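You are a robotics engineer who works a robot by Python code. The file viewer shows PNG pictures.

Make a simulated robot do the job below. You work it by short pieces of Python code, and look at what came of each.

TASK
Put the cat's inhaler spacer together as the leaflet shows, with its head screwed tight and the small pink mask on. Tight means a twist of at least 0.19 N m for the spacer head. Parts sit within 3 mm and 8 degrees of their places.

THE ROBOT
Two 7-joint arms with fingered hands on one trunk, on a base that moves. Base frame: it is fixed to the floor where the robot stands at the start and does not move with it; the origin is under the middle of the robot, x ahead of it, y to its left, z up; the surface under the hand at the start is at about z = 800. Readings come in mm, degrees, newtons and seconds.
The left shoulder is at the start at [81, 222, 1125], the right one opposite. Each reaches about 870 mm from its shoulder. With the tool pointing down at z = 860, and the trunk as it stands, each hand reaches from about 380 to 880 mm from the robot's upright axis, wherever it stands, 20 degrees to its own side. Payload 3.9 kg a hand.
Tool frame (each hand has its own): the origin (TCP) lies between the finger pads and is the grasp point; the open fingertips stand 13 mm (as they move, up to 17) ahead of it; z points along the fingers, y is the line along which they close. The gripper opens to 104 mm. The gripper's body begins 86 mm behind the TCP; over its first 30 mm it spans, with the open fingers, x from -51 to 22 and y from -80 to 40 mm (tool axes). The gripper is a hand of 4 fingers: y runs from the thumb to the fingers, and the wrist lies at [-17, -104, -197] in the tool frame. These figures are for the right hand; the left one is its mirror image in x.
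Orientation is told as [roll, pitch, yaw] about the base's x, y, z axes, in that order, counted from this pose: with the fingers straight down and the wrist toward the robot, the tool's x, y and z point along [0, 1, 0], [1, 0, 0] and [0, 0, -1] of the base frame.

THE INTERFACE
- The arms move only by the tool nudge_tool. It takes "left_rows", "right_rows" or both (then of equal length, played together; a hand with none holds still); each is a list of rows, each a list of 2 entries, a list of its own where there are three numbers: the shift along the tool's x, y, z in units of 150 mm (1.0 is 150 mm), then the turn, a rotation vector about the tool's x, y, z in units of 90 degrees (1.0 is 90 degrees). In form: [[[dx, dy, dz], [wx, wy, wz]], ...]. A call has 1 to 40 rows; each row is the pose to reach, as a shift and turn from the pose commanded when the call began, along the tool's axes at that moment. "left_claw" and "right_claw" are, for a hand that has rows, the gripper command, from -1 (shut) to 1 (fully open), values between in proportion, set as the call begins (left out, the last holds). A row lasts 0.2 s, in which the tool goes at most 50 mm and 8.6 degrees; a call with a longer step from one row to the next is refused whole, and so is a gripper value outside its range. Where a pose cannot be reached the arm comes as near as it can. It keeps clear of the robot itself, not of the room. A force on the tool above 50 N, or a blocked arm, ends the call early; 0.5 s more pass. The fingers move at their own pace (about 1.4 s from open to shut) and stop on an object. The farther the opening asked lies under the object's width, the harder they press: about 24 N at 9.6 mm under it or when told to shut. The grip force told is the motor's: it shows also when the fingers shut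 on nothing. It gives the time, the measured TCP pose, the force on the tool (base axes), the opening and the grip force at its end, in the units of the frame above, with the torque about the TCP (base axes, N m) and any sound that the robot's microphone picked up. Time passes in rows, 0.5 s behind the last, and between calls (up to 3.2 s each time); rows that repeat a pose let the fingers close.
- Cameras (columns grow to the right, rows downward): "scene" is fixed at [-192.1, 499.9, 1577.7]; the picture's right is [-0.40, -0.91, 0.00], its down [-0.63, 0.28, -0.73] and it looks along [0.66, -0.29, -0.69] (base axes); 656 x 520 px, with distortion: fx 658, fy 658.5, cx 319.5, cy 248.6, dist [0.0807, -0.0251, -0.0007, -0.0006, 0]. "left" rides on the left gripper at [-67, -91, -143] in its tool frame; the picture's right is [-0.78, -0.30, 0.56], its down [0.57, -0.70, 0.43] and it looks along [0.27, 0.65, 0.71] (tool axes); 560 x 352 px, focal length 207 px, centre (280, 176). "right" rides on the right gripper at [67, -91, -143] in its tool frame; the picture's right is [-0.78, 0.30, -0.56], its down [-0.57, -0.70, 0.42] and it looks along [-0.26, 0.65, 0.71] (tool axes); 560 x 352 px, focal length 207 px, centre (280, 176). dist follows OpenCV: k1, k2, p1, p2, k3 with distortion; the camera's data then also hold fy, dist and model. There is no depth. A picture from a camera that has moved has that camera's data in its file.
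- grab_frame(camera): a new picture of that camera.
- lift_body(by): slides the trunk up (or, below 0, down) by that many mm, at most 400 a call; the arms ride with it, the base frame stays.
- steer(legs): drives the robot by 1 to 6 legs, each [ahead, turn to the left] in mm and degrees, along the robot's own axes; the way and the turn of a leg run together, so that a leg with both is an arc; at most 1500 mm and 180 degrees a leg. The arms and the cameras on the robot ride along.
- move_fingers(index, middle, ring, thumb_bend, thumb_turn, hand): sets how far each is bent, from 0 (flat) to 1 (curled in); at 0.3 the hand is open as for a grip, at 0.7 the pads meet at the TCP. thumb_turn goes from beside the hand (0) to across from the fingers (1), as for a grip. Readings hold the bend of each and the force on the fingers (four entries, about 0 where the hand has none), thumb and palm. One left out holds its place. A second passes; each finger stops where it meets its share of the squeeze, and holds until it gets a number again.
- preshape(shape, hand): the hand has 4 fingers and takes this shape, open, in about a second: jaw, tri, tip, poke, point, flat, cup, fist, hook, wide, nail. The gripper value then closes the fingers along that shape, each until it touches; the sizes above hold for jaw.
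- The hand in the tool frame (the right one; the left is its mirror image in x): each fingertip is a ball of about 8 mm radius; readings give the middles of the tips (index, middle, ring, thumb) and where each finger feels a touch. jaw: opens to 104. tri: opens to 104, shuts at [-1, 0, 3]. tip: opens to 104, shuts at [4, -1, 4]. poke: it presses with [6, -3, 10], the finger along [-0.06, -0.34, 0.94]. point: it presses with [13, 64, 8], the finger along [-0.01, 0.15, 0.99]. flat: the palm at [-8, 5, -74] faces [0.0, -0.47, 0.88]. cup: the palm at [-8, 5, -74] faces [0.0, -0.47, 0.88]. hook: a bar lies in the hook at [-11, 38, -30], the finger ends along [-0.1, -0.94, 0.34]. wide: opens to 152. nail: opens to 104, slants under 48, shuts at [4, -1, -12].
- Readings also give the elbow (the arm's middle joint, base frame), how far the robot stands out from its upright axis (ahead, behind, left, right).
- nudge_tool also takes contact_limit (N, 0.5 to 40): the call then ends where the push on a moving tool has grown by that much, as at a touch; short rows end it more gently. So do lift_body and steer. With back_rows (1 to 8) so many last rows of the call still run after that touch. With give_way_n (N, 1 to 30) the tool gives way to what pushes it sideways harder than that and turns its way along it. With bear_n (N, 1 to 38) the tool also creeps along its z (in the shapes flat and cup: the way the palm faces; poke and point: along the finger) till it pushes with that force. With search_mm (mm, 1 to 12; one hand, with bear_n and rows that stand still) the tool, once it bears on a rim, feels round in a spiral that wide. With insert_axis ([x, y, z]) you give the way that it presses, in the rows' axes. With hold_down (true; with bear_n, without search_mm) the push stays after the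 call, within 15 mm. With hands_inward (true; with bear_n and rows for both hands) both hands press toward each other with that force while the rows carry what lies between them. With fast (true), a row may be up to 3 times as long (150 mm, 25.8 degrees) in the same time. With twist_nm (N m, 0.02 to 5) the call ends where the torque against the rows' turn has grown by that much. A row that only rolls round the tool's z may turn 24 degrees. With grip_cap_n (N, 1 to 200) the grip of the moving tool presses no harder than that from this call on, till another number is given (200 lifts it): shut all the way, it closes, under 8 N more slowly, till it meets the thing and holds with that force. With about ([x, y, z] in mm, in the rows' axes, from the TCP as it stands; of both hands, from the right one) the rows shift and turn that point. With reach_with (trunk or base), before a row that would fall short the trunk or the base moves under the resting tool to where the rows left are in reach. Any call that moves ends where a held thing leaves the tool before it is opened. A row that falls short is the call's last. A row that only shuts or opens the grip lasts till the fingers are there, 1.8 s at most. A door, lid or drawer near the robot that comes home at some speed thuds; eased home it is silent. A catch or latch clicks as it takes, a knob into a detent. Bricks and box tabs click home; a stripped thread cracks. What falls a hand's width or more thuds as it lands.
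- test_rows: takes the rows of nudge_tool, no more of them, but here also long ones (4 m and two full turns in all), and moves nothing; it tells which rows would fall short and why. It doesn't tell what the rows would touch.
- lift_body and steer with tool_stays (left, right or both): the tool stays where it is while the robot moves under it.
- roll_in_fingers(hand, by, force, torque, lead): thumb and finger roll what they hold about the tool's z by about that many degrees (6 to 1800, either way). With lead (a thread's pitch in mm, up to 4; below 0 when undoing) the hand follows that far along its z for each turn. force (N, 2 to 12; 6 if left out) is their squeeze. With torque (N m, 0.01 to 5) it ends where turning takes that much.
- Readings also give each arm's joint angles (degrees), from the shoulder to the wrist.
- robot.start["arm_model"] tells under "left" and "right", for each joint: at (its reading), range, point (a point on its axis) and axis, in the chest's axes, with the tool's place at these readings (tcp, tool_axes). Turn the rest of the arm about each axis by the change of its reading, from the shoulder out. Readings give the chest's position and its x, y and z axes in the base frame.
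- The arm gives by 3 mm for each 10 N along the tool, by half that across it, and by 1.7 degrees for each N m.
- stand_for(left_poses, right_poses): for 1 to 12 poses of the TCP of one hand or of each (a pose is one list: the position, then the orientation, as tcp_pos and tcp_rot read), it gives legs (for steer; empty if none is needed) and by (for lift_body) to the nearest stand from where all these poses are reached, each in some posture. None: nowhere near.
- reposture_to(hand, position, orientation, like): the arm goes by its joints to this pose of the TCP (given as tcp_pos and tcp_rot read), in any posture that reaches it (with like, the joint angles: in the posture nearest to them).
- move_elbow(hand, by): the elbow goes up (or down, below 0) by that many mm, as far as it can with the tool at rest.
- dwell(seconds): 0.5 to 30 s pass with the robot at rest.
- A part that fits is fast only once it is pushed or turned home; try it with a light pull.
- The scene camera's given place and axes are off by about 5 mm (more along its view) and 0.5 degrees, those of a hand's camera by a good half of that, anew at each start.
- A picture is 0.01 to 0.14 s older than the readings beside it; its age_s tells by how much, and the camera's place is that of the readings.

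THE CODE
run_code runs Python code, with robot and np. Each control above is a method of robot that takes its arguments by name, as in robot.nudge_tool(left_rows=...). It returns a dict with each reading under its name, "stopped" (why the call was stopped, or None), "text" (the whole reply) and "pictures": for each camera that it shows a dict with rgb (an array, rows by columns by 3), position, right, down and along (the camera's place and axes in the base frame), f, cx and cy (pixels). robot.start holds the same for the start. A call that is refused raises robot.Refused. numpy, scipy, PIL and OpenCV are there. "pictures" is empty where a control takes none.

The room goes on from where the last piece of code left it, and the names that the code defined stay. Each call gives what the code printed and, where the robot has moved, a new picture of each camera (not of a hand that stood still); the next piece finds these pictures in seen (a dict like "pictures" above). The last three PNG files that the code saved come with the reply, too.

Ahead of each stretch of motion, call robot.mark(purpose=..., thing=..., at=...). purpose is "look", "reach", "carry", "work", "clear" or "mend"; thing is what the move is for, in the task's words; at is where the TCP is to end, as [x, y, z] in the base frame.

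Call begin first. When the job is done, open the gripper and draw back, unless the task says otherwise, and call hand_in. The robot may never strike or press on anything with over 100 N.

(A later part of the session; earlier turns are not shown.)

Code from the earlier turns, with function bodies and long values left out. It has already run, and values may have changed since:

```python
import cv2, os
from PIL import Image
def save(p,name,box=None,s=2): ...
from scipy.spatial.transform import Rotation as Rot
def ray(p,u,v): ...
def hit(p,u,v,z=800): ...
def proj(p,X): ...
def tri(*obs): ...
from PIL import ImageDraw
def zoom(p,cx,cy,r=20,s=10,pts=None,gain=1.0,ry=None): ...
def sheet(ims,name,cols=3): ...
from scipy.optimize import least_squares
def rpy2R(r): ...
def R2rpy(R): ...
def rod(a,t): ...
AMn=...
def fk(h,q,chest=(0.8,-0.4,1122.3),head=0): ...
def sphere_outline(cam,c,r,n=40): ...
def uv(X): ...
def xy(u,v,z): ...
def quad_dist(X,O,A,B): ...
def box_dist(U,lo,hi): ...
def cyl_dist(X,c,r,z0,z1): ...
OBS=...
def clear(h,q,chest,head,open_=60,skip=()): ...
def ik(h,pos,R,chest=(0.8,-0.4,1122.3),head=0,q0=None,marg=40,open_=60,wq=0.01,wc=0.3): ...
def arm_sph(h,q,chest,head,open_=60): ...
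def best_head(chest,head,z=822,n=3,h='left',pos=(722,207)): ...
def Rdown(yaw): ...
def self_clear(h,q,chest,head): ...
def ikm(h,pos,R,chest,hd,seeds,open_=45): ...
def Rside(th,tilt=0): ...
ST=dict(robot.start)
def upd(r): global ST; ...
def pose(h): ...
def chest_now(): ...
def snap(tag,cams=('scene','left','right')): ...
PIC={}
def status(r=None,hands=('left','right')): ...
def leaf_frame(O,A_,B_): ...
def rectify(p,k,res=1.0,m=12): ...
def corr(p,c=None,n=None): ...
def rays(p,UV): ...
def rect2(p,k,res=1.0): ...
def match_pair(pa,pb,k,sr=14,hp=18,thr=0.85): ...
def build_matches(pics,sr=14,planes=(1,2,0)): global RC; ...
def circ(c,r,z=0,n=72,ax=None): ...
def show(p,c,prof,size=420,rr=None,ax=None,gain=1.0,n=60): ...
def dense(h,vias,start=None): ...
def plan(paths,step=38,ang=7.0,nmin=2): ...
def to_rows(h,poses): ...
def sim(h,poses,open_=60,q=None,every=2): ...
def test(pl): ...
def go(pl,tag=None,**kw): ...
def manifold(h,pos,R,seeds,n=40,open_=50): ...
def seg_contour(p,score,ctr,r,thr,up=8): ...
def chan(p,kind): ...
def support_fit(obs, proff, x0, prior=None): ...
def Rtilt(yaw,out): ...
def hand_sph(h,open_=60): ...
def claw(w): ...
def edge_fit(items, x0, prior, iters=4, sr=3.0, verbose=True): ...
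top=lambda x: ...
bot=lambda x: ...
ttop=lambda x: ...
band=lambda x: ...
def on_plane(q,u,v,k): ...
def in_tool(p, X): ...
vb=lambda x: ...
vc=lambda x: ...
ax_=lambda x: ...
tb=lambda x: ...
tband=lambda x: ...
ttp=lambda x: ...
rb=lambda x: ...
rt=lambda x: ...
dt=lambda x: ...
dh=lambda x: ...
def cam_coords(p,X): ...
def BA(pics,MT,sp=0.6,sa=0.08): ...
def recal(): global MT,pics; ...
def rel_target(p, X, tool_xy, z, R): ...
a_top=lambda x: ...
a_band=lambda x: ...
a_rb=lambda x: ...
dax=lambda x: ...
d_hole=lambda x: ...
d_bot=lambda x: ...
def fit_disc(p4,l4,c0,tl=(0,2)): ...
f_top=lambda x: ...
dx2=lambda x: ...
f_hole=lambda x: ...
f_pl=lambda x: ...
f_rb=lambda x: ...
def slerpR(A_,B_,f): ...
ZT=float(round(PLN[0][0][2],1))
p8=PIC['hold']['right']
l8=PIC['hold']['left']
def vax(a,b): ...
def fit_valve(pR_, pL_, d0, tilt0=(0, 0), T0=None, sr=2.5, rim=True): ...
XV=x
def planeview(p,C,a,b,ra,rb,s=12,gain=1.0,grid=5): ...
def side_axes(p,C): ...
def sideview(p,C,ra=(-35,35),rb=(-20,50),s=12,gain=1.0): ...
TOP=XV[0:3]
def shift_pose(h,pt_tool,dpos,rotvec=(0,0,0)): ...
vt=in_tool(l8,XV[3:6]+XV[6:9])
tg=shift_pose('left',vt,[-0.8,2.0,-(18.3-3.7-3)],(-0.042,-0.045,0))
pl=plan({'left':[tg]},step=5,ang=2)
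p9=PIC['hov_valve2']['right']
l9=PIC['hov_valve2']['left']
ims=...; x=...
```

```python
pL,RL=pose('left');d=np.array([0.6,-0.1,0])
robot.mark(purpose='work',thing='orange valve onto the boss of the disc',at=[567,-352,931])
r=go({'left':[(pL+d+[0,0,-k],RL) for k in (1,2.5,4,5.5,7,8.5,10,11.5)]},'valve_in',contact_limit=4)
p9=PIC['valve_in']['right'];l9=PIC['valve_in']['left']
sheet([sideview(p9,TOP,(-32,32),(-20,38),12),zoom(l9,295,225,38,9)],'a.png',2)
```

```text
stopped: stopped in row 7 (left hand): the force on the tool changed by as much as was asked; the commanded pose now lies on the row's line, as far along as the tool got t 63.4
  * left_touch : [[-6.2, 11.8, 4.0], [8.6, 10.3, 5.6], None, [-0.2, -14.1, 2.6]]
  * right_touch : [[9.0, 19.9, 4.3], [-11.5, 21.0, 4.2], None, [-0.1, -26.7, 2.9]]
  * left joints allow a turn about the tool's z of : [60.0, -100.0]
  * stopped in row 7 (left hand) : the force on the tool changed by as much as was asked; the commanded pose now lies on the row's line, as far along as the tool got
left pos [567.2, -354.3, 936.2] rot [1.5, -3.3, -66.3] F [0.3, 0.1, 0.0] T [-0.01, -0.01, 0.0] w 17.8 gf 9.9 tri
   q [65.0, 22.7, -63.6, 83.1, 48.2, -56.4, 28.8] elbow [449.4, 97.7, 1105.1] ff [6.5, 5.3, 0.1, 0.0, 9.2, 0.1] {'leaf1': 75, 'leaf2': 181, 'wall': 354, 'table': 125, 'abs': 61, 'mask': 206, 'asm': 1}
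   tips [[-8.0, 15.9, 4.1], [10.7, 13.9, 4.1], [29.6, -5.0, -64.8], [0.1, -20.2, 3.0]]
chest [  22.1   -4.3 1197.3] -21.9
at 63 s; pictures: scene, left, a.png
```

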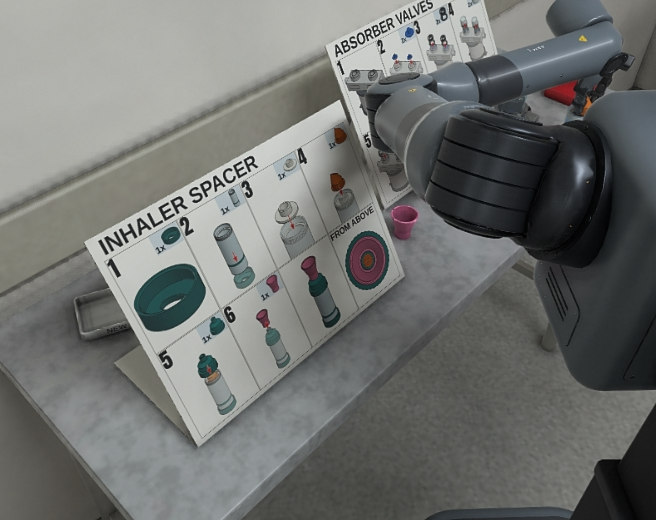

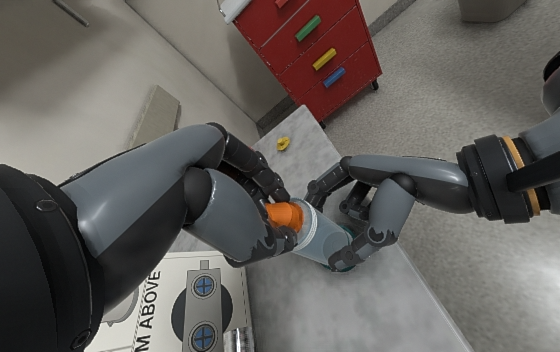

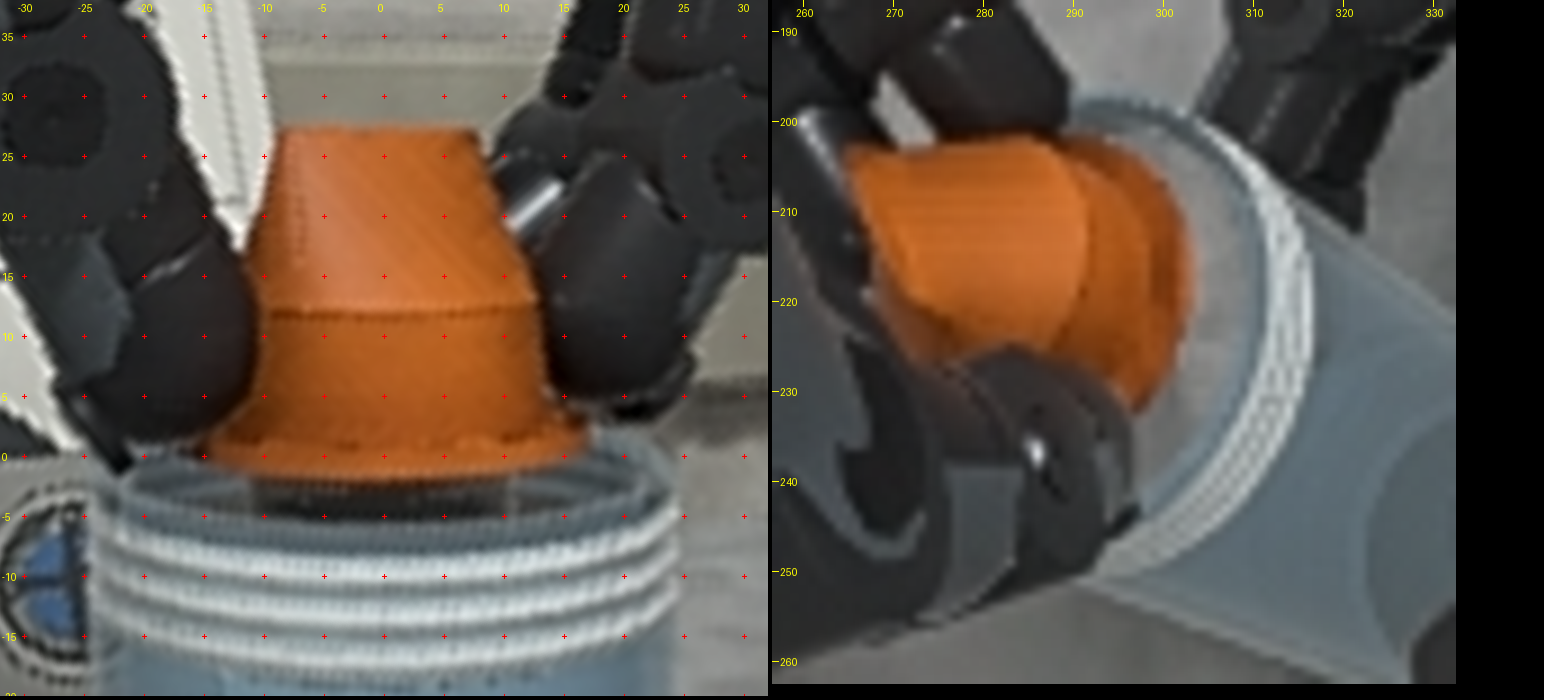

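```python
pL,RL=pose('left')
robot.mark(purpose='work',thing='orange valve: grip higher to push it home',at=(pL+[0,0,8]).tolist())
r=go({'left':[(pL+[0,0,k],RL) for k in (0.3,1,4,8)]},'valve_rel',left_claw=claw(28))
p9=PIC['valve_rel']['right'];l9=PIC['valve_rel']['left']
sheet([sideview(p9,TOP,(-32,32),(-20,38),12),zoom(l9,295,225,38,9)],'a.png',2)
```

```text
stopped: None t 65.4
  * right_touch : [[8.3, 19.9, 3.6], [-10.8, 21.3, 3.8], None, [0.0, -26.1, 3.1]]
  * left joints allow a turn about the tool's z of : [60.0, -100.0]
left pos [567.4, -352.8, 943.6] rot [1.5, -3.3, -66.3] F [-0.3, -0.2, 0.0] T [-0.01, 0.01, -0.01] w 27.7 gf 0.1 tri
   q [65.4, 23.0, -63.1, 83.7, 48.5, -57.3, 28.9] elbow [448.4, 96.8, 1104.4] ff [0.0, 0.0, 0.0, 0.1, 0.1, 0.0] {'leaf1': 75, 'leaf2': 184, 'wall': 353, 'table': 133, 'abs': 64, 'mask': 210, 'asm': 9}
   tips [[-8.9, 20.7, 4.1], [10.8, 22.1, 4.4], [29.7, -7.5, -54.4], [0.2, -22.9, 3.0]]
chest [  22.2   -4.4 1197.3] -21.9
at 65 s; pictures: scene, left, a.png
```

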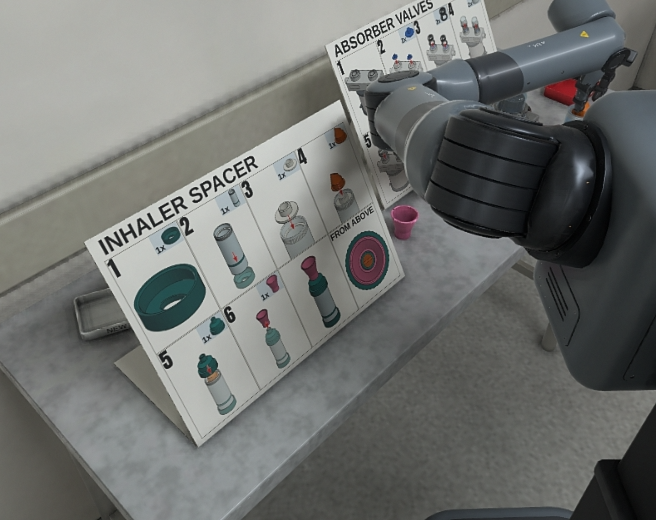

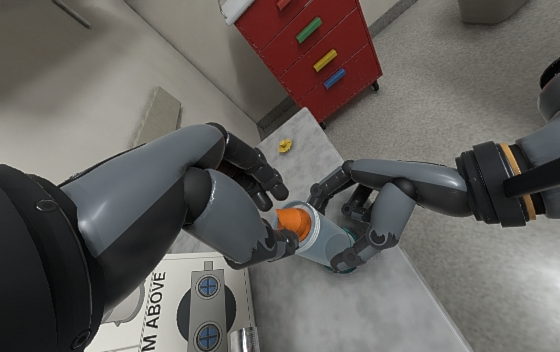

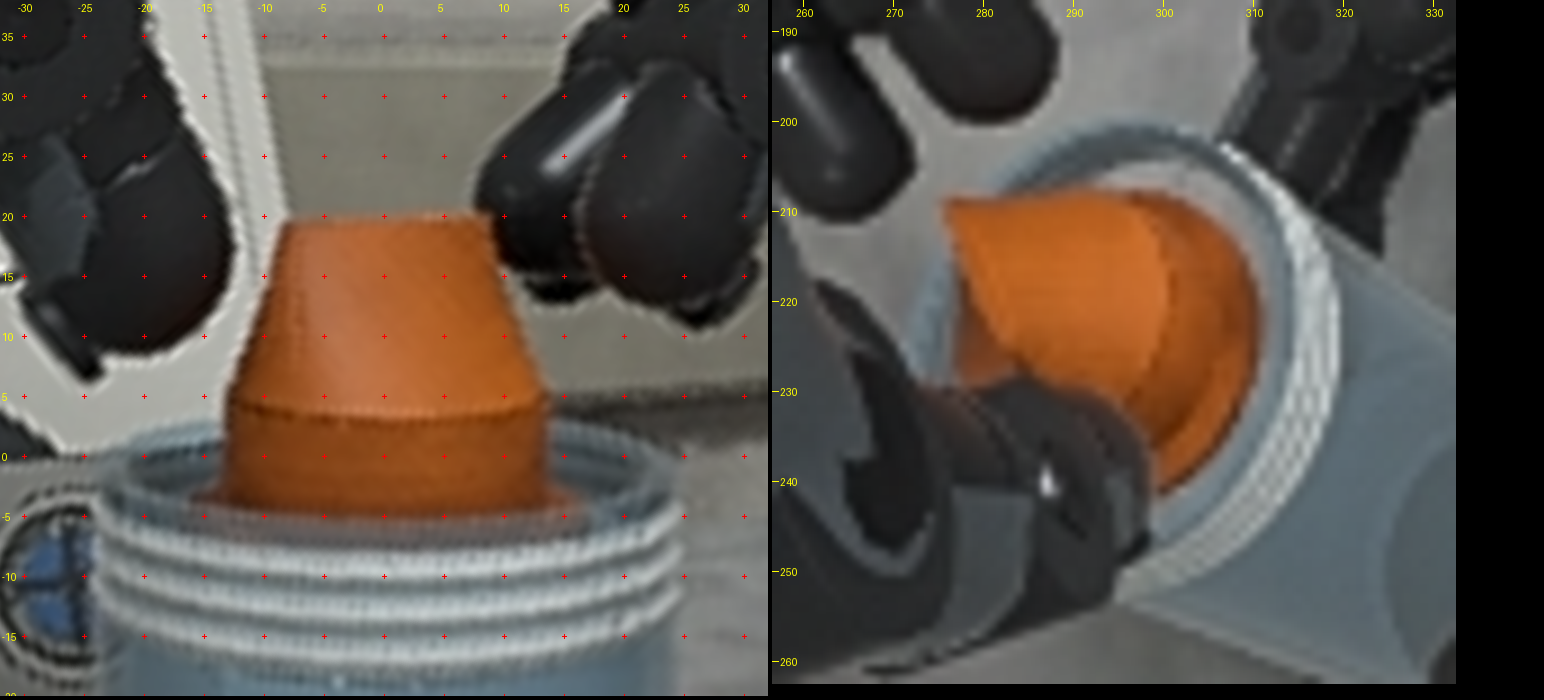

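```python
pL,RL=pose('left')
robot.mark(purpose='work',thing='press the orange valve home',at=(pL+[0,0,-6]).tolist())
r=go({'left':[(pL+[0,0,-k],RL) for k in (2,4,4,4,4)]},None,left_claw=-1,grip_cap_n=10)
pL,RL=pose('left')
r=go({'left':[(pL+[0,0,-k],RL) for k in (1,2,3,4,5)]},'valve_press',contact_limit=8)
p9=PIC['valve_press']['right'];l9=PIC['valve_press']['left']
sheet([sideview(p9,TOP,(-32,32),(-20,38),12),zoom(l9,295,225,38,9)],'a.png',2)
```

```text
stopped: None t 66.8
  * left_mean force : [0.15, 0.2, 1.68]
  * left_touch : [[-3.8, 9.8, 7.3], [6.8, 9.9, 11.8], None, [-0.5, -10.9, 5.2]]
  * right_mean force : [-0.27, -0.19, -0.17]
  * right_touch : [[9.3, 20.4, 4.2], [-11.1, 20.3, 4.0], None, [0.4, -26.4, 2.3]]
  * left joints allow a turn about the tool's z of : [60.0, -100.0]
left pos [567.0, -351.8, 940.4] rot [1.4, -3.4, -66.4] F [0.4, 1.0, 2.4] T [0.01, -0.01, -0.02] w 10.8 gf 8.8 tri
   q [65.1, 22.9, -63.3, 83.8, 48.2, -57.0, 29.0] elbow [449.7, 98.3, 1105.8] ff [3.5, 3.9, 0.0, 0.1, 7.2, 0.0] {'leaf1': 75, 'leaf2': 185, 'wall': 354, 'table': 129, 'abs': 64, 'mask': 208, 'asm': 5}
   tips [[-7.2, 11.7, 4.4], [11.2, 11.6, 4.2], [30.4, -7.3, -58.9], [0.2, -16.3, 2.9]]
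chest [  21.9   -4.1 1197.4] -21.9
stopped: None t 67.9
  * left_touch : [[-4.0, 8.7, 6.2], [6.8, 9.8, 11.8], None, [-1.4, -10.7, 4.8]]
  * right_touch : [[8.6, 20.1, 4.2], [-11.0, 21.3, 4.2], None, [0.3, -25.8, 2.8]]
  * left joints allow a turn about the tool's z of : [60.0, -100.0]
left pos [567.0, -352.0, 940.2] rot [1.4, -3.7, -66.4] F [-1.1, 1.5, 7.7] T [-0.05, -0.05, -0.04] w 10.5 gf 10.1 tri
   q [64.9, 23.0, -63.3, 83.8, 47.9, -56.6, 29.0] elbow [448.1, 99.1, 1105.5] ff [4.6, 7.6, 0.0, 0.0, 10.9, 0.0] {'leaf1': 74, 'leaf2': 183, 'wall': 354, 'table': 128, 'abs': 63, 'mask': 206, 'asm': 4}
   tips [[-7.2, 11.7, 4.4], [11.2, 11.6, 4.2], [30.3, -5.7, -64.2], [0.2, -16.3, 2.9]]
chest [  21.5   -3.4 1196.9] -21.9
at 68 s; pictures: scene, left, a.png
```

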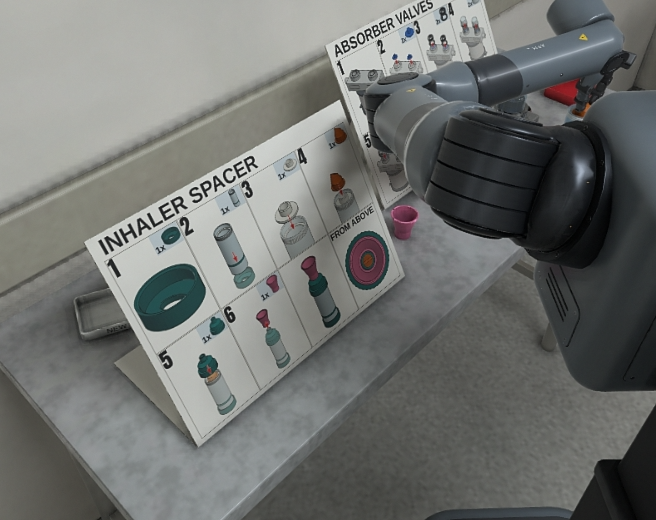

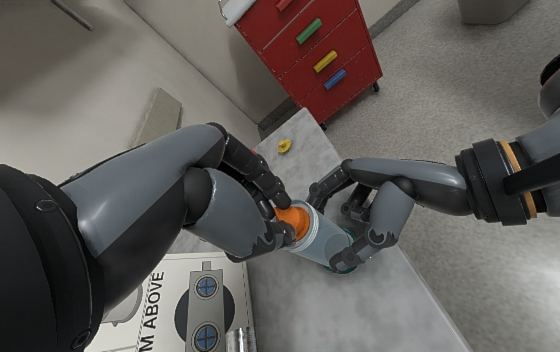

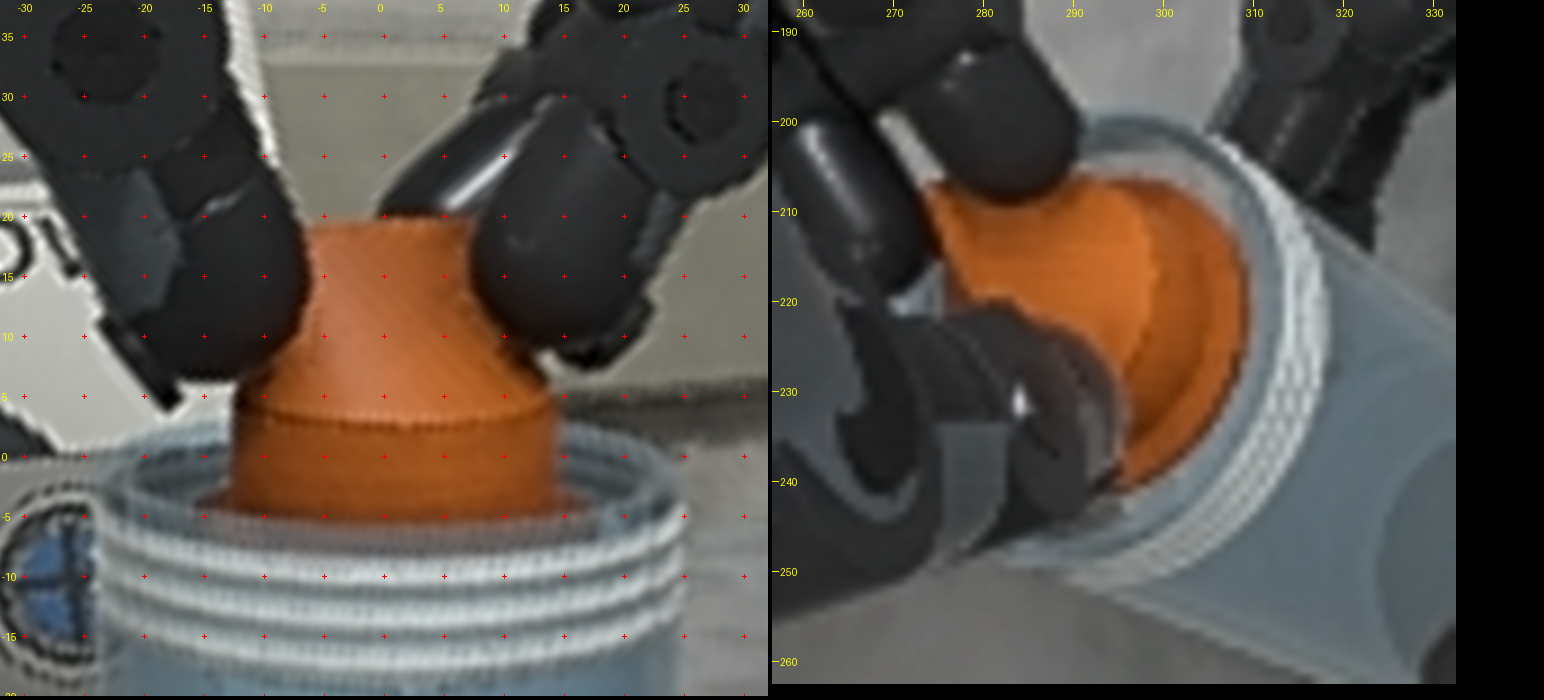

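```python
HV=[PIC['lift']['right'],PIC['lift']['left'],PIC['pre_tube']['left'],PIC['hov_disc']['left']]
h_b=lambda x:([x[0],x[1],ZT],x[2],None);h_sp=lambda x:([x[0],x[1],ZT+x[3]],x[4],None)
x,ims=edge_fit([(HV[0],h_b,(20,130),'white',1),(HV[0],h_sp,(0,360),'white',1),(HV[1],h_b,(-10,110),'white',1),(HV[1],h_sp,(0,360),'white',1),(HV[2],h_b,(20,150),'white',1),(HV[2],h_sp,(0,360),'white',1),(HV[3],h_b,(-60,60),'white',1),(HV[3],h_sp,(0,360),'white',1)],[723,206,28,48,6.5],[5,5,2,4,2],sr=2.5)
HEAD=x;head=np.array([x[0],x[1],ZT]);sheet(ims,'a.png',2)
OBS['blue']=lambda X:cyl_dist(X,hit(corr(HV[2]),362,254,860),34,ZT,865);print(hit(corr(HV[2]),362,254,860))
pL,RL=pose('left');Rh=Rdown(-62)
pl=plan({'left':[(pL+[0,0,45],Rdown(-66)),([600,-230,1070],Rdown(-64)),([665,-10,1125],Rh),(head+[-8,-25,320],Rh),(head+[0,0,200],Rh),(head+[0,0,80],Rh),(head+[0,0,14],Rh)]})
sim('left',pl['left'],48);test(pl)
```

```text
[723.23, 205.25, 28.33, 51.39, 6.37] rms px [0.15, 0.33, 0.18, 0.16, 0.21, 0.15, 0.14, 0.22]
[639.7 393.4 860. ]
0 [ 567.  -352.   948.6] [ 66.  23. -63.  84.  49. -58.  29.] 0.0 elb [ 450.   99. 1108.] [76, 188, 353, 137, 47, 213, 23, 347] 200
2 [ 569.4 -342.8 1007.9] [ 72.  24. -58.  83.  59. -67.  26.] 0.0 elb [ 458.   91. 1142.] [89, 211, 348, 195, 66, 248, 72, 371] 208
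4 [ 585.3 -283.6 1047.6] [ 70.  34. -53.  94.  63. -72.  26.] 0.0 elb [ 470.  142. 1151.] [71, 199, 318, 234, 58, 266, 112, 341] 225
6 [ 603.5 -217.8 1074.8] [ 66.  45. -47. 103.  66. -74.  24.] 0.0 elb [ 469.  201. 1155.] [60, 177, 297, 263, 83, 283, 158, 314] 242
8 [ 623.2 -151.2 1098.9] [ 61.  55. -40. 108.  73. -75.  19.] 0.0 elb [ 460.  253. 1164.] [62, 152, 279, 288, 107, 272, 216, 304] 258
10 [ 643.8  -83.  1117.1] [ 57.  63. -33. 109.  80. -76.  12.] 0.0 elb [ 443.  297. 1174.] [70, 122, 234, 306, 141, 274, 279, 308] 271
12 [ 664.2  -12.9 1125. ] [ 51.  71. -26. 108.  88. -77.   4.] 0.0 elb [ 421.  336. 1183.] [81, 88, 189, 313, 166, 281, 341, 320] 282
14 [ 683.2   58.1 1124.4] [ 44.  78. -19. 104.  95. -76.  -6.] 0.0 elb [ 396.  367. 1191.] [94, 57, 145, 312, 201, 295, 403, 336] 291
16 [ 701.6  129.2 1122.5] [ 38.  82. -14.  98. 101. -77. -17.] 0.0 elb [ 376.  387. 1199.] [106, 47, 102, 310, 251, 312, 468, 311] 297
18 [ 718.5  190.5 1101.9] [ 32.  84. -10.  91. 105. -77. -27.] 0.0 elb [ 364.  397. 1198.] [109, 62, 63, 290, 294, 319, 519, 263] 300
20 [ 722.7  203.6 1029.8] [ 24.  82. -11.  91. 103. -71. -32.] 0.0 elb [ 354.  403. 1175.] [87, 59, 55, 218, 275, 276, 513, 197] 300
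22 [723.2 205.2 956.3] [ 20.  78. -13.  90. 100. -64. -36.] 0.0 elb [ 350.  402. 1148.] [44, 72, 54, 144, 262, 239, 503, 144] 297
24 [723.2 205.2 882.8] [ 18.  72. -17.  86.  96. -59. -40.] 0.0 elb [ 349.  393. 1117.] [0, 97, 54, 71, 258, 218, 499, 116] 289
26 [723.2 205.2 821. ] [ 18.  66. -21.  80.  94. -55. -45.] 0.0 elb [ 351.  379. 1089.] [-27, 123, 54, 9, 260, 214, 499, 106] 278
27 [723.2 205.2 812.6] [ 18.  65. -21.  79.  94. -55. -46.] 0.0 elb [ 352.  377. 1085.] [-30, 127, 54, 1, 260, 214, 499, 100] 276
every row is in reach
left fingertips at the last pose, as now bent (base frame): [[720.0, 192.0, 807.0], [737.0, 201.0, 807.0], [746.0, 224.0, 876.0], [714.0, 221.0, 809.0]]
at 68 s; pictures: scene, a.png
```

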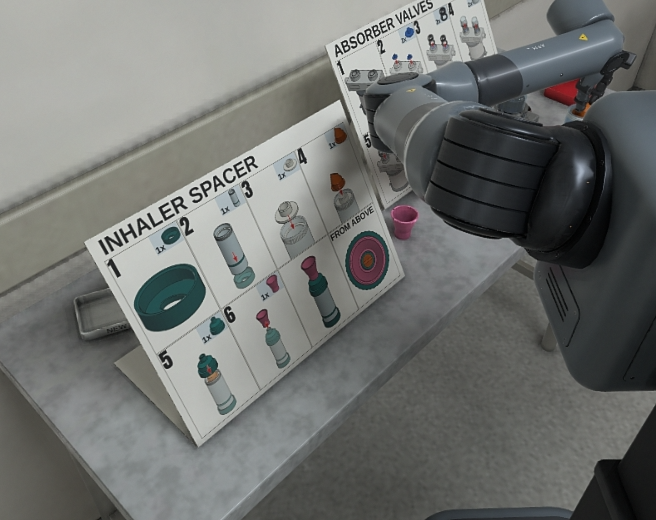

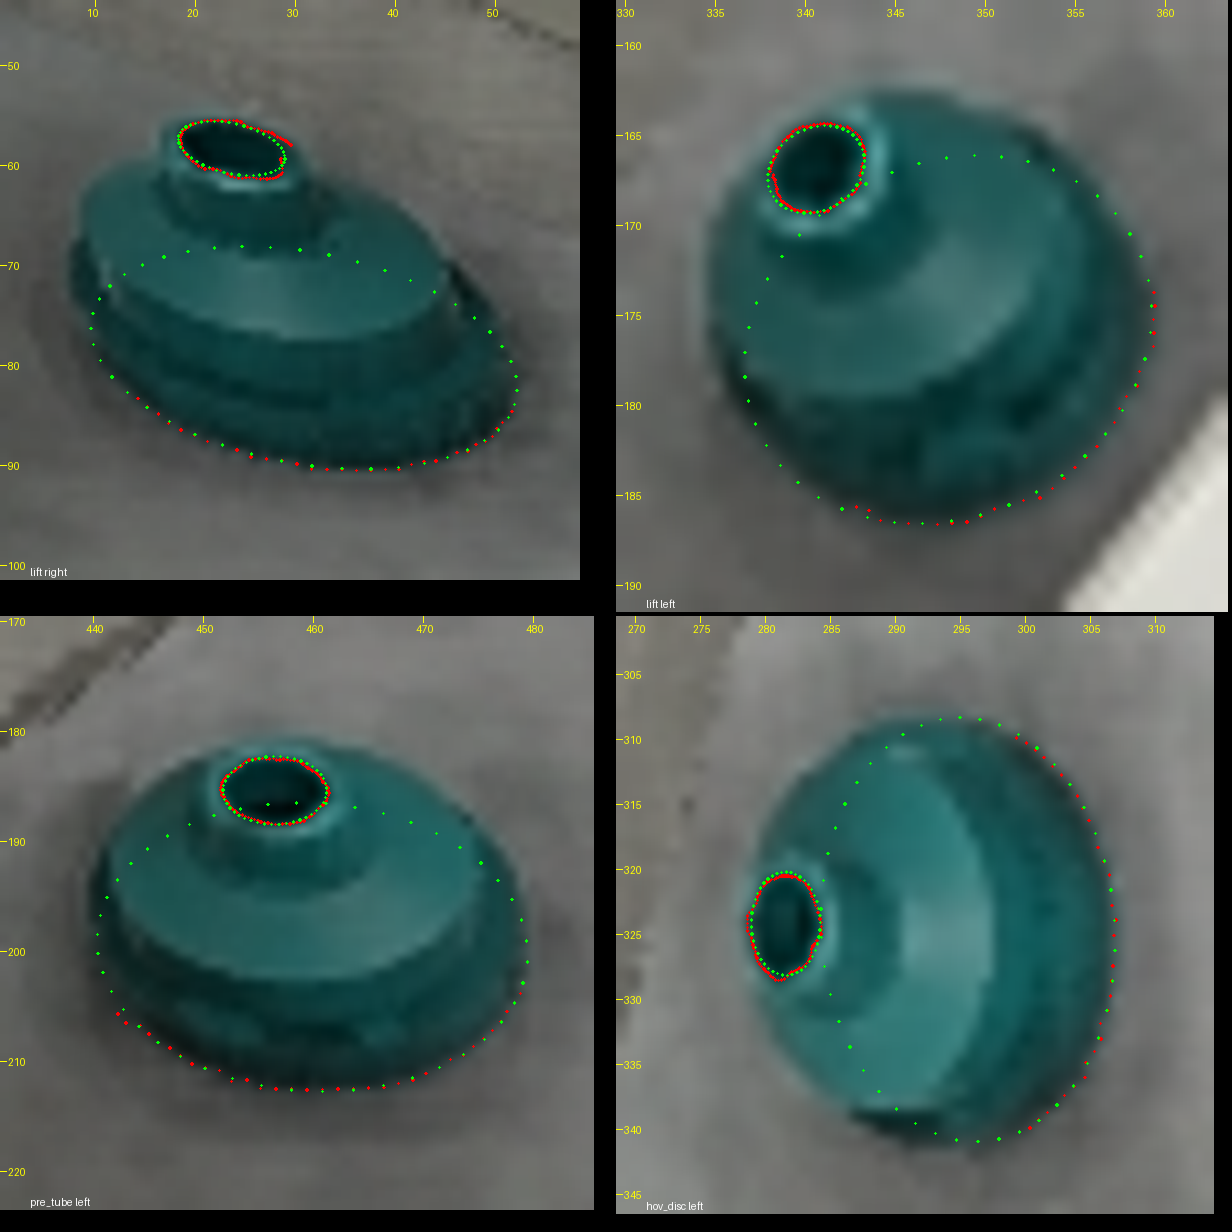

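```python
pl=plan({'left':[(pL+[0,0,55],Rdown(-66)),([600,-230,1070],Rdown(-64)),([660,-10,1130],Rh),(head+[-12,-40,335],Rh),(head+[-3,-3,315],Rh)]})
pl['left']=[(pL+[0,0,6],RL)]+[(p+[0,0,6],R) for p,R in pl['left']]
print([p for p,R in pl['left'][:4]])
robot.mark(purpose='reach',thing='spacer head',at=[723,205,813])
r=go(pl,'over_head',left_claw=claw(76))
ch,hd=chest_now();q=np.array(ST['left_joint angles'])
manifold('left',*pose('left'),None,40,46)
sideview(PIC['over_head']['right'],TOP,(-32,32),(-20,38),12).save('a.png')
```

```text
[array([ 567. , -352. ,  946.2]), array([ 567. , -352. ,  954.8]), array([ 567. , -352. ,  980.4]), array([ 568.5, -346.5, 1016.8])]
stopped: None t 72.6
  * right_touch : [[8.9, 21.5, 3.6], [-11.0, 21.1, 3.7], None, [-0.4, -26.9, 2.4]]
  * left joints allow a turn about the tool's z of : [50.0, -200.0]
left pos [719.4, 201.3, 1117.2] rot [0.0, 0.3, -61.7] F [-0.7, 0.1, 0.3] T [0.01, 0.0, 0.0] w 77.3 gf 0.2 tri
   q [34.2, 85.5, -10.4, 88.7, 105.8, -79.6, -27.7] elbow [363.2, 394.4, 1206.1] ff [0.0, 0.0, 0.0, 0.1, 0.0, 0.1] {'leaf1': 116, 'leaf2': 80, 'wall': 59, 'table': 306, 'abs': 309, 'mask': 336, 'asm': 535, 'blue': 275}
   tips [[-11.6, 44.9, 3.3], [10.7, 44.2, 4.3], [30.3, -7.5, -54.1], [-0.1, -46.1, 2.6]]
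chest [  21.9   -4.9 1196.1] -21.9
   [ 44.  94. -28.  89. 116. -72. -31.] elb [ 354.  400. 1247.] [156, 80, 58, 305, 310, 335, 535, 273] 298
   [ 32.  82.  -6.  89. 102. -83. -27.] elb [ 368.  392. 1189.] [101, 80, 58, 305, 310, 335, 535, 273] 298
   [  36.   54.   17.   89.   73. -107.  -28.] elb [ 409.  316. 1095.] [32, 80, 58, 244, 310, 325, 535, 259] 260
   [  99.   14.   96.   70.  -56. -110.  -93.] elb [ 452.   53. 1266.] [160, 80, 58, 305, 274, 335, 475, 273] 203
   [112.  18. 114.  68. -75. -99. -98.] elb [ 439.   63. 1324.] [160, 80, 58, 305, 310, 335, 523, 273] 190
   [ 110.   98. -122.   73.  -34.   62.  118.] elb [ 350.  382. 1315.] [160, 80, 50, 305, 310, 335, 535, 273] 281
   [ 80.  99. -85.  72. -43.  66. 122.] elb [ 354.  390. 1286.] [160, 80, 46, 305, 310, 335, 535, 273] 290
   [ 64.  97. -64.  71. -48.  69. 125.] elb [ 357.  393. 1268.] [160, 80, 43, 305, 310, 335, 535, 273] 293
   [ 51.  94. -46.  69. -54.  72. 127.] elb [ 361.  394. 1248.] [154, 80, 41, 305, 310, 335, 535, 273] 296
   [ 43.  90. -32.  68. -61.  76. 129.] elb [ 366.  393. 1227.] [134, 80, 39, 305, 310, 335, 535, 273] 298
   [-37. 140.  -0.  72.   9.  58.  98.] elb [ 342.  321. 1374.] [160, 80, 58, 305, 310, 335, 535, 273] 230
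   [-50. 129.  26.  67. -14.  60. 110.] elb [ 344.  356. 1335.] [160, 80, 58, 305, 310, 335, 535, 273] 256
   [  42.   46.   32.   69. -129.  113.  126.] elb [ 426.  282. 1090.] [27, 80, 42, 239, 310, 294, 535, 248] 248
   [ 97.  11. 103.  90. 118. 113.  66.] elb [ 451.   46. 1248.] [156, 80, 58, 305, 256, 335, 458, 273] 204
   [121.  22. 127.  91.  90.  90.  60.] elb [ 421.   73. 1368.] [160, 80, 58, 305, 310, 335, 535, 273] 177
   [137.  41. 145.  89.  64.  69.  65.] elb [ 385.  160. 1435.] [160, 80, 58, 305, 310, 335, 535, 273] 182
at 73 s; pictures: scene, left, a.png
```

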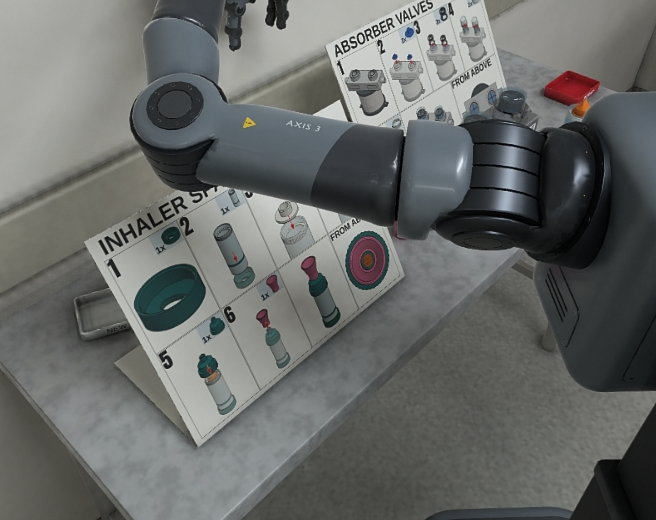

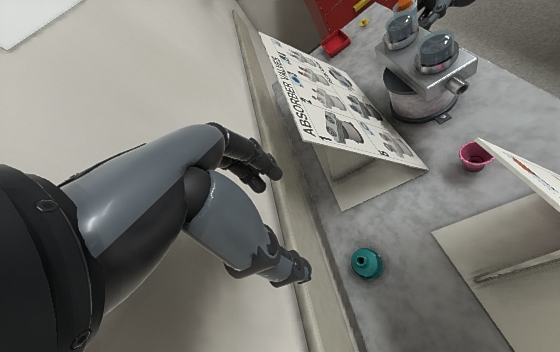

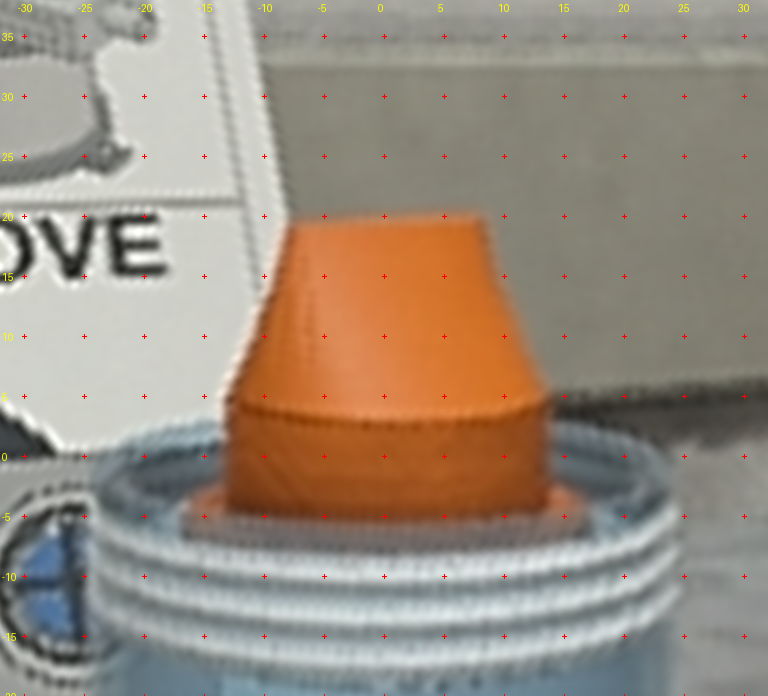

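```python
lo_=corr(PIC['over_head']['left']);print('strut foot',uv(hit(lo_,478,278,803)),'foot corner',uv(hit(lo_,432,233,801)))
def raise_elbow(h,q,dz):
    ch,hd=chest_now();p,R,pts,_=fk(h,q,ch,hd);z0=pts[3][2];m=AMn[h]
    for z in np.linspace(z0,z0+dz,8)[1:]:
        qp=q.copy()
        def res(q):
            p2,R2,pts2,_=fk(h,q,ch,hd);return np.concatenate([p2-p,Rot.from_matrix(R2@R.T).as_rotvec()*200,[0.1*(pts2[3][2]-z)],0.005*(q-qp)])
        q=least_squares(res,q,bounds=(m['rng'][:,0]+1,m['rng'][:,1]-1)).x
    return q
pL,RL=pose('left')
pl=plan({'left':[(head+[0,0,200],Rh),(head+[0,0,80],Rh),(head+[0,0,14],Rh)]})
for dz in (70,100,130):
    q2=raise_elbow('left',np.array(ST['left_joint angles']),dz);print('raise',dz,q2.round());sim('left',pl['left'],46,q=q2,every=3)
```

```text
strut foot [604.5  -5.5 803. ] foot corner [620.6 -85.6 801. ]
raise 70 [ 61.  99. -50.  89. 122. -68. -33.]
0 [ 719.8  201.7 1109.4] [ 60.  99. -50.  89. 123. -67. -34.] 0.0 elb [ 348.  397. 1275.] [158, 76, 58, 297, 307, 329, 533, 266] 294
3 [ 723.1  205.1 1016.8] [ 52.  97. -54.  91. 124. -56. -40.] 0.0 elb [ 352.  399. 1256.] [106, 62, 54, 205, 274, 270, 513, 188] 297
6 [723.2 205.2 913.1] [ 45.  91. -58.  88. 123. -46. -46.] 0.0 elb [ 367.  393. 1221.] [67, 86, 54, 101, 258, 224, 500, 126] 298
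9 [723.2 205.2 820.5] [ 41.  81. -60.  80. 122. -40. -53.] 0.0 elb [ 383.  378. 1174.] [25, 123, 54, 8, 260, 214, 499, 105] 294
10 [723.2 205.2 812.6] [ 40.  80. -60.  79. 122. -40. -53.] 0.0 elb [ 384.  376. 1170.] [19, 127, 54, 1, 260, 214, 499, 100] 293
raise 100 [ 93. 101. -87.  89. 129. -63. -37.]
0 [ 719.8  201.7 1109.4] [ 92. 101. -88.  89. 129. -62. -38.] 0.0 elb [ 345.  390. 1304.] [158, 76, 58, 297, 307, 329, 533, 266] 286
3 [ 723.1  205.1 1016.8] [ 85.  98. -92.  90. 132. -51. -45.] 0.0 elb [ 356.  388. 1289.] [106, 62, 54, 205, 274, 270, 513, 188] 288
6 [723.2 205.2 913.1] [ 75.  92. -95.  86. 137. -40. -54.] 0.0 elb [ 380.  375. 1262.] [67, 86, 54, 101, 258, 224, 500, 126] 290
9 [723.2 205.2 820.5] [ 64.  82. -92.  77. 143. -35. -64.] 0.0 elb [ 405.  356. 1217.] [58, 123, 54, 8, 260, 214, 499, 105] 288
10 [723.2 205.2 812.6] [ 63.  81. -92.  76. 144. -34. -65.] 0.0 elb [ 407.  354. 1212.] [54, 127, 54, 1, 260, 214, 499, 100] 288
raise 130 [ 124.   98. -124.   87.  136.  -60.  -42.]
0 [ 719.8  201.7 1109.4] [ 123.   98. -124.   87.  136.  -59.  -42.] 0.0 elb [ 344.  377. 1334.] [158, 76, 58, 297, 307, 329, 533, 266] 274
3 [ 723.1  205.1 1016.8] [ 112.   95. -126.   87.  142.  -47.  -51.] 0.0 elb [ 361.  370. 1321.] [106, 62, 54, 205, 274, 270, 513, 188] 276
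6 [723.2 205.2 913.1] [  96.   88. -122.   83.  153.  -38.  -64.] 0.0 elb [ 394.  352. 1292.] [67, 86, 54, 101, 258, 224, 500, 126] 278
9 [723.2 205.2 820.5] [  78.   79. -114.   73.  162.  -34.  -76.] 0.0 elb [ 422.  332. 1241.] [75, 123, 54, 8, 260, 214, 499, 105] 281
10 [723.2 205.2 812.6] [  77.   78. -113.   72.  162.  -33.  -76.] 0.0 elb [ 424.  331. 1235.] [71, 127, 54, 1, 260, 214, 499, 100] 281
at 73 s; pictures: none, as the robot has not moved
```

```python
robot.mark(purpose='reach',thing='spacer head',at=[723,205,813])
r=upd(robot.move_elbow(hand='left',by=106));status(r,('left',))
pl=plan({'left':[(head+[0,0,200],Rh),(head+[0,0,98],Rh)]})
qq=sim('left',pl['left'],46,every=3)
ch,hd=chest_now();c=clear('left',qq,ch,hd,46)
if c['leaf1']>50 and ST['left_elbow'][2]>1290:
    r=go(pl,'pre_head')
    show(PIC['pre_head']['left'],head,[(28.3,0),(28.3,12),(6.4,51.4)],800).save('a.png')
```

```text
stopped: None t 74.7
  * right_touch : [[8.9, 21.0, 4.4], [-11.0, 20.7, 3.3], None, [0.1, -26.1, 2.8]]
left pos [720.4, 201.1, 1118.7] rot [0.1, 0.3, -61.5] F [0.1, 0.4, -1.1] T [-0.01, -0.02, -0.03] w 77.3 gf 0.0 tri
   q [98.2, 100.4, -93.2, 88.8, 129.3, -62.6, -37.6] elbow [340.8, 391.6, 1312.7] ff [0.0, 0.0, 0.1, 0.0, 0.0, 0.0] {'leaf1': 161, 'leaf2': 81, 'wall': 58, 'table': 307, 'abs': 311, 'mask': 337, 'asm': 536, 'blue': 275}
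   tips [[-11.6, 44.9, 3.3], [10.7, 44.2, 4.3], [30.3, -7.5, -54.1], [-0.1, -46.1, 2.6]]
chest [  21.9   -4.1 1197.1] -21.9
0 [ 720.7  201.5 1111.3] [ 98. 100. -94.  89. 130. -62. -38.] 0.0 elb [ 345.  389. 1310.] [159, 77, 57, 299, 308, 331, 534, 268] 284
3 [ 723.1  205.  1024. ] [ 90.  98. -98.  90. 133. -51. -45.] 0.0 elb [ 355.  387. 1296.] [111, 61, 54, 212, 276, 274, 515, 193] 287
6 [723.2 205.2 926.2] [  80.   92. -100.   87.  138.  -41.  -54.] 0.0 elb [ 379.  375. 1272.] [66, 81, 54, 114, 259, 228, 501, 131] 288
8 [723.2 205.2 896.6] [ 77.  90. -99.  84. 141. -38. -57.] 0.0 elb [ 388.  369. 1261.] [70, 92, 54, 85, 258, 221, 500, 121] 288
stopped: None t 77.0
  * right_touch : [[9.4, 20.4, 3.7], [-10.9, 21.4, 4.1], None, [0.0, -25.8, 3.9]]
  * left joints allow a turn about the tool's z of : [70.0, -10.0]
left pos [721.8, 205.5, 897.0] rot [0.1, 0.4, -62.1] F [0.4, 0.5, 0.8] T [-0.02, -0.01, 0.01] w 77.3 gf 0.0 tri
   q [76.4, 90.0, -99.2, 85.1, 139.5, -38.2, -56.3] elbow [386.9, 369.7, 1259.8] ff [0.0, 0.1, 0.0, 0.0, 0.0, 0.0] {'leaf1': 68, 'leaf2': 92, 'wall': 55, 'table': 83, 'abs': 257, 'mask': 219, 'asm': 499, 'blue': 119}
   tips [[-11.6, 44.9, 3.3], [10.7, 44.2, 4.3], [30.3, -7.5, -54.1], [-0.1, -46.1, 2.6]]
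chest [  21.8   -3.9 1196.6] -21.9
at 77 s; pictures: scene, left, a.png
```

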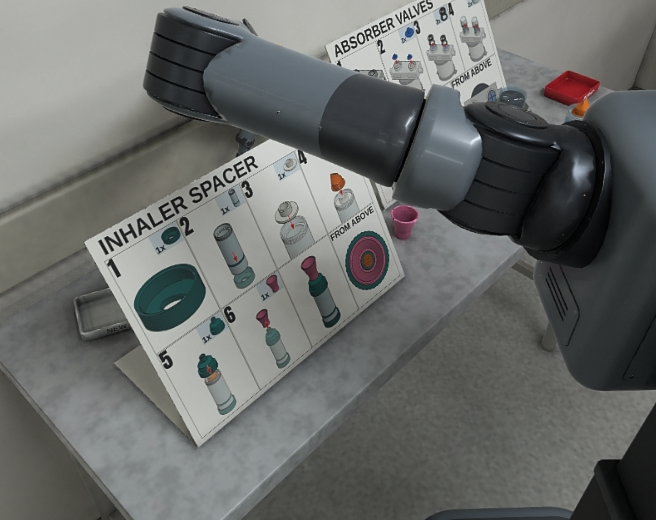

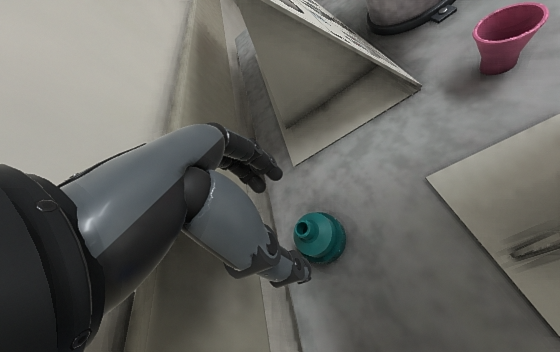

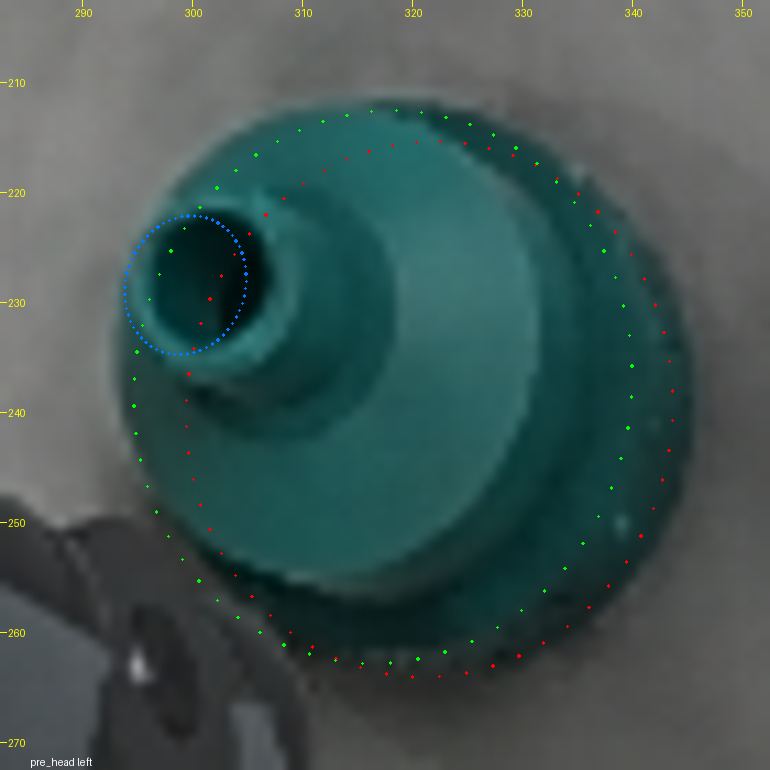

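```python
lh=PIC['pre_head']['left']
x,ims=edge_fit([(lh,h_b,(-30,50),'white',1),(lh,h_sp,(0,360),'white',1),(lh,lambda x:([x[0],x[1],ZT+x[5]],x[6],None),(-60,110),'white',-1),(lh,lambda x:([x[0],x[1],ZT+x[5]],x[6],None),(-180,-95),'white',1)],[722,203.5,28.3,51.4,6.4,27,24],[5,5,0.5,0.5,0.5,3,2],sr=3)
ims[0].save('a.png');hx=np.array([x[0],x[1],ZT]);ht=in_tool(lh,hx);print(ht)
DL=np.array([1.3,-2.1,0])
g=lh['tcp']+lh['R']@(ht+0.7*DL)-Rh@np.array([0,-1,0]);g[2]=815.0;print(g)
pl=plan({'left':[(g+[0,0,40],Rh),(g,Rh)]},step=22);sim('left',pl['left'],46)
```

```text
[720.76, 204.74, 28.2, 51.28, 6.34, 29.18, 23.06] rms px [0.16, 0.12, 0.3, 0.21]
[-1.5  0.9 98.4]
[721.3 205.6 815. ]
0 [721.7 205.5 892.1] [ 76.  90. -99.  85. 140. -38. -57.] 0.0 elb [ 388.  370. 1259.] [70, 93, 55, 80, 257, 219, 499, 119] 288
2 [721.3 205.6 856. ] [ 71.  86. -98.  81. 143. -35. -61.] 0.0 elb [ 398.  363. 1242.] [79, 108, 55, 44, 258, 215, 499, 115] 288
4 [721.3 205.6 819.9] [ 66.  82. -96.  77. 146. -34. -66.] 0.0 elb [ 407.  354. 1222.] [60, 123, 55, 8, 259, 213, 499, 104] 288
5 [721.3 205.6 815. ] [ 66.  82. -96.  76. 146. -34. -66.] 0.0 elb [ 409.  353. 1219.] [58, 125, 55, 3, 259, 213, 499, 100] 287
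at 77 s; pictures: a.png
```

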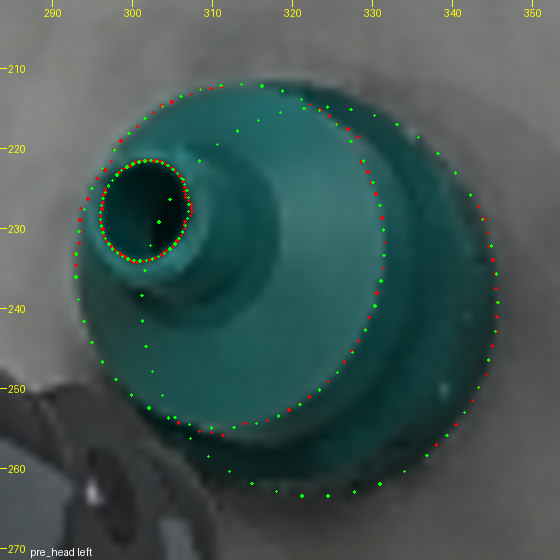

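```python
pl=plan({'left':[(g+[0,0,40],Rh),(g+[0,0,5],Rh)]},step=24)
r=go(pl,None)
pL,RL=pose('left');dz=pL[2]-812.2
r=go({'left':[(np.array([g[0],g[1],pL[2]-dz*f]),RL) for f in (0.4,0.7,0.88,1)]},'at_head',contact_limit=2)
lh=PIC['at_head']['left']
Image.fromarray(rectify(corr(PIC['valve_touch']['left']),1,0.12)[1400:2500,250:1000]).save('b.png')
zoom(lh,285,212,55,8,gain=1.6).save('a.png')
```

```text
stopped: None t 78.7
  * right_touch : [[8.5, 19.4, 3.7], [-11.8, 21.0, 3.6], None, [-0.1, -26.0, 2.9]]
  * left joints allow a turn about the tool's z of : [50.0, -20.0]
left pos [721.4, 203.8, 818.0] rot [0.0, -0.3, -62.1] F [-0.1, 0.1, 0.6] T [-0.02, 0.0, 0.03] w 77.3 gf 0.0 tri
   q [62.5, 82.1, -91.0, 76.8, 142.9, -34.6, -64.3] elbow [403.7, 361.1, 1214.2] ff [0.0, 0.0, 0.0, 0.0, 0.0, 0.1] {'leaf1': 56, 'leaf2': 123, 'wall': 55, 'table': 7, 'abs': 259, 'mask': 213, 'asm': 498, 'blue': 103}
   tips [[-11.6, 44.9, 3.3], [10.7, 44.2, 4.3], [30.3, -7.5, -54.1], [-0.1, -46.1, 2.6]]
chest [  21.8   -3.9 1196.8] -21.9
stopped: None t 79.7
  * right_touch : [[8.7, 19.8, 3.5], [-11.1, 20.9, 3.3], None, [-0.3, -25.9, 3.5]]
  * left joints allow a turn about the tool's z of : [50.0, -20.0]
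left pos [722.1, 206.9, 813.6] rot [0.1, -0.3, -62.1] F [0.6, -0.3, 0.0] T [0.06, 0.0, 0.02] w 77.3 gf 0.0 tri
   q [61.6, 81.7, -90.5, 76.0, 143.3, -34.6, -65.2] elbow [404.1, 356.8, 1212.2] ff [0.0, 0.1, 0.0, 0.0, 0.0, 0.0] {'leaf1': 54, 'leaf2': 127, 'wall': 54, 'table': 2, 'abs': 261, 'mask': 214, 'asm': 501, 'blue': 98}
   tips [[-11.6, 44.9, 3.3], [10.7, 44.2, 4.3], [30.3, -7.5, -54.1], [-0.1, -46.1, 2.6]]
chest [  21.8   -4.  1196.8] -21.9
at 80 s; pictures: scene, left, b.png, a.png
```

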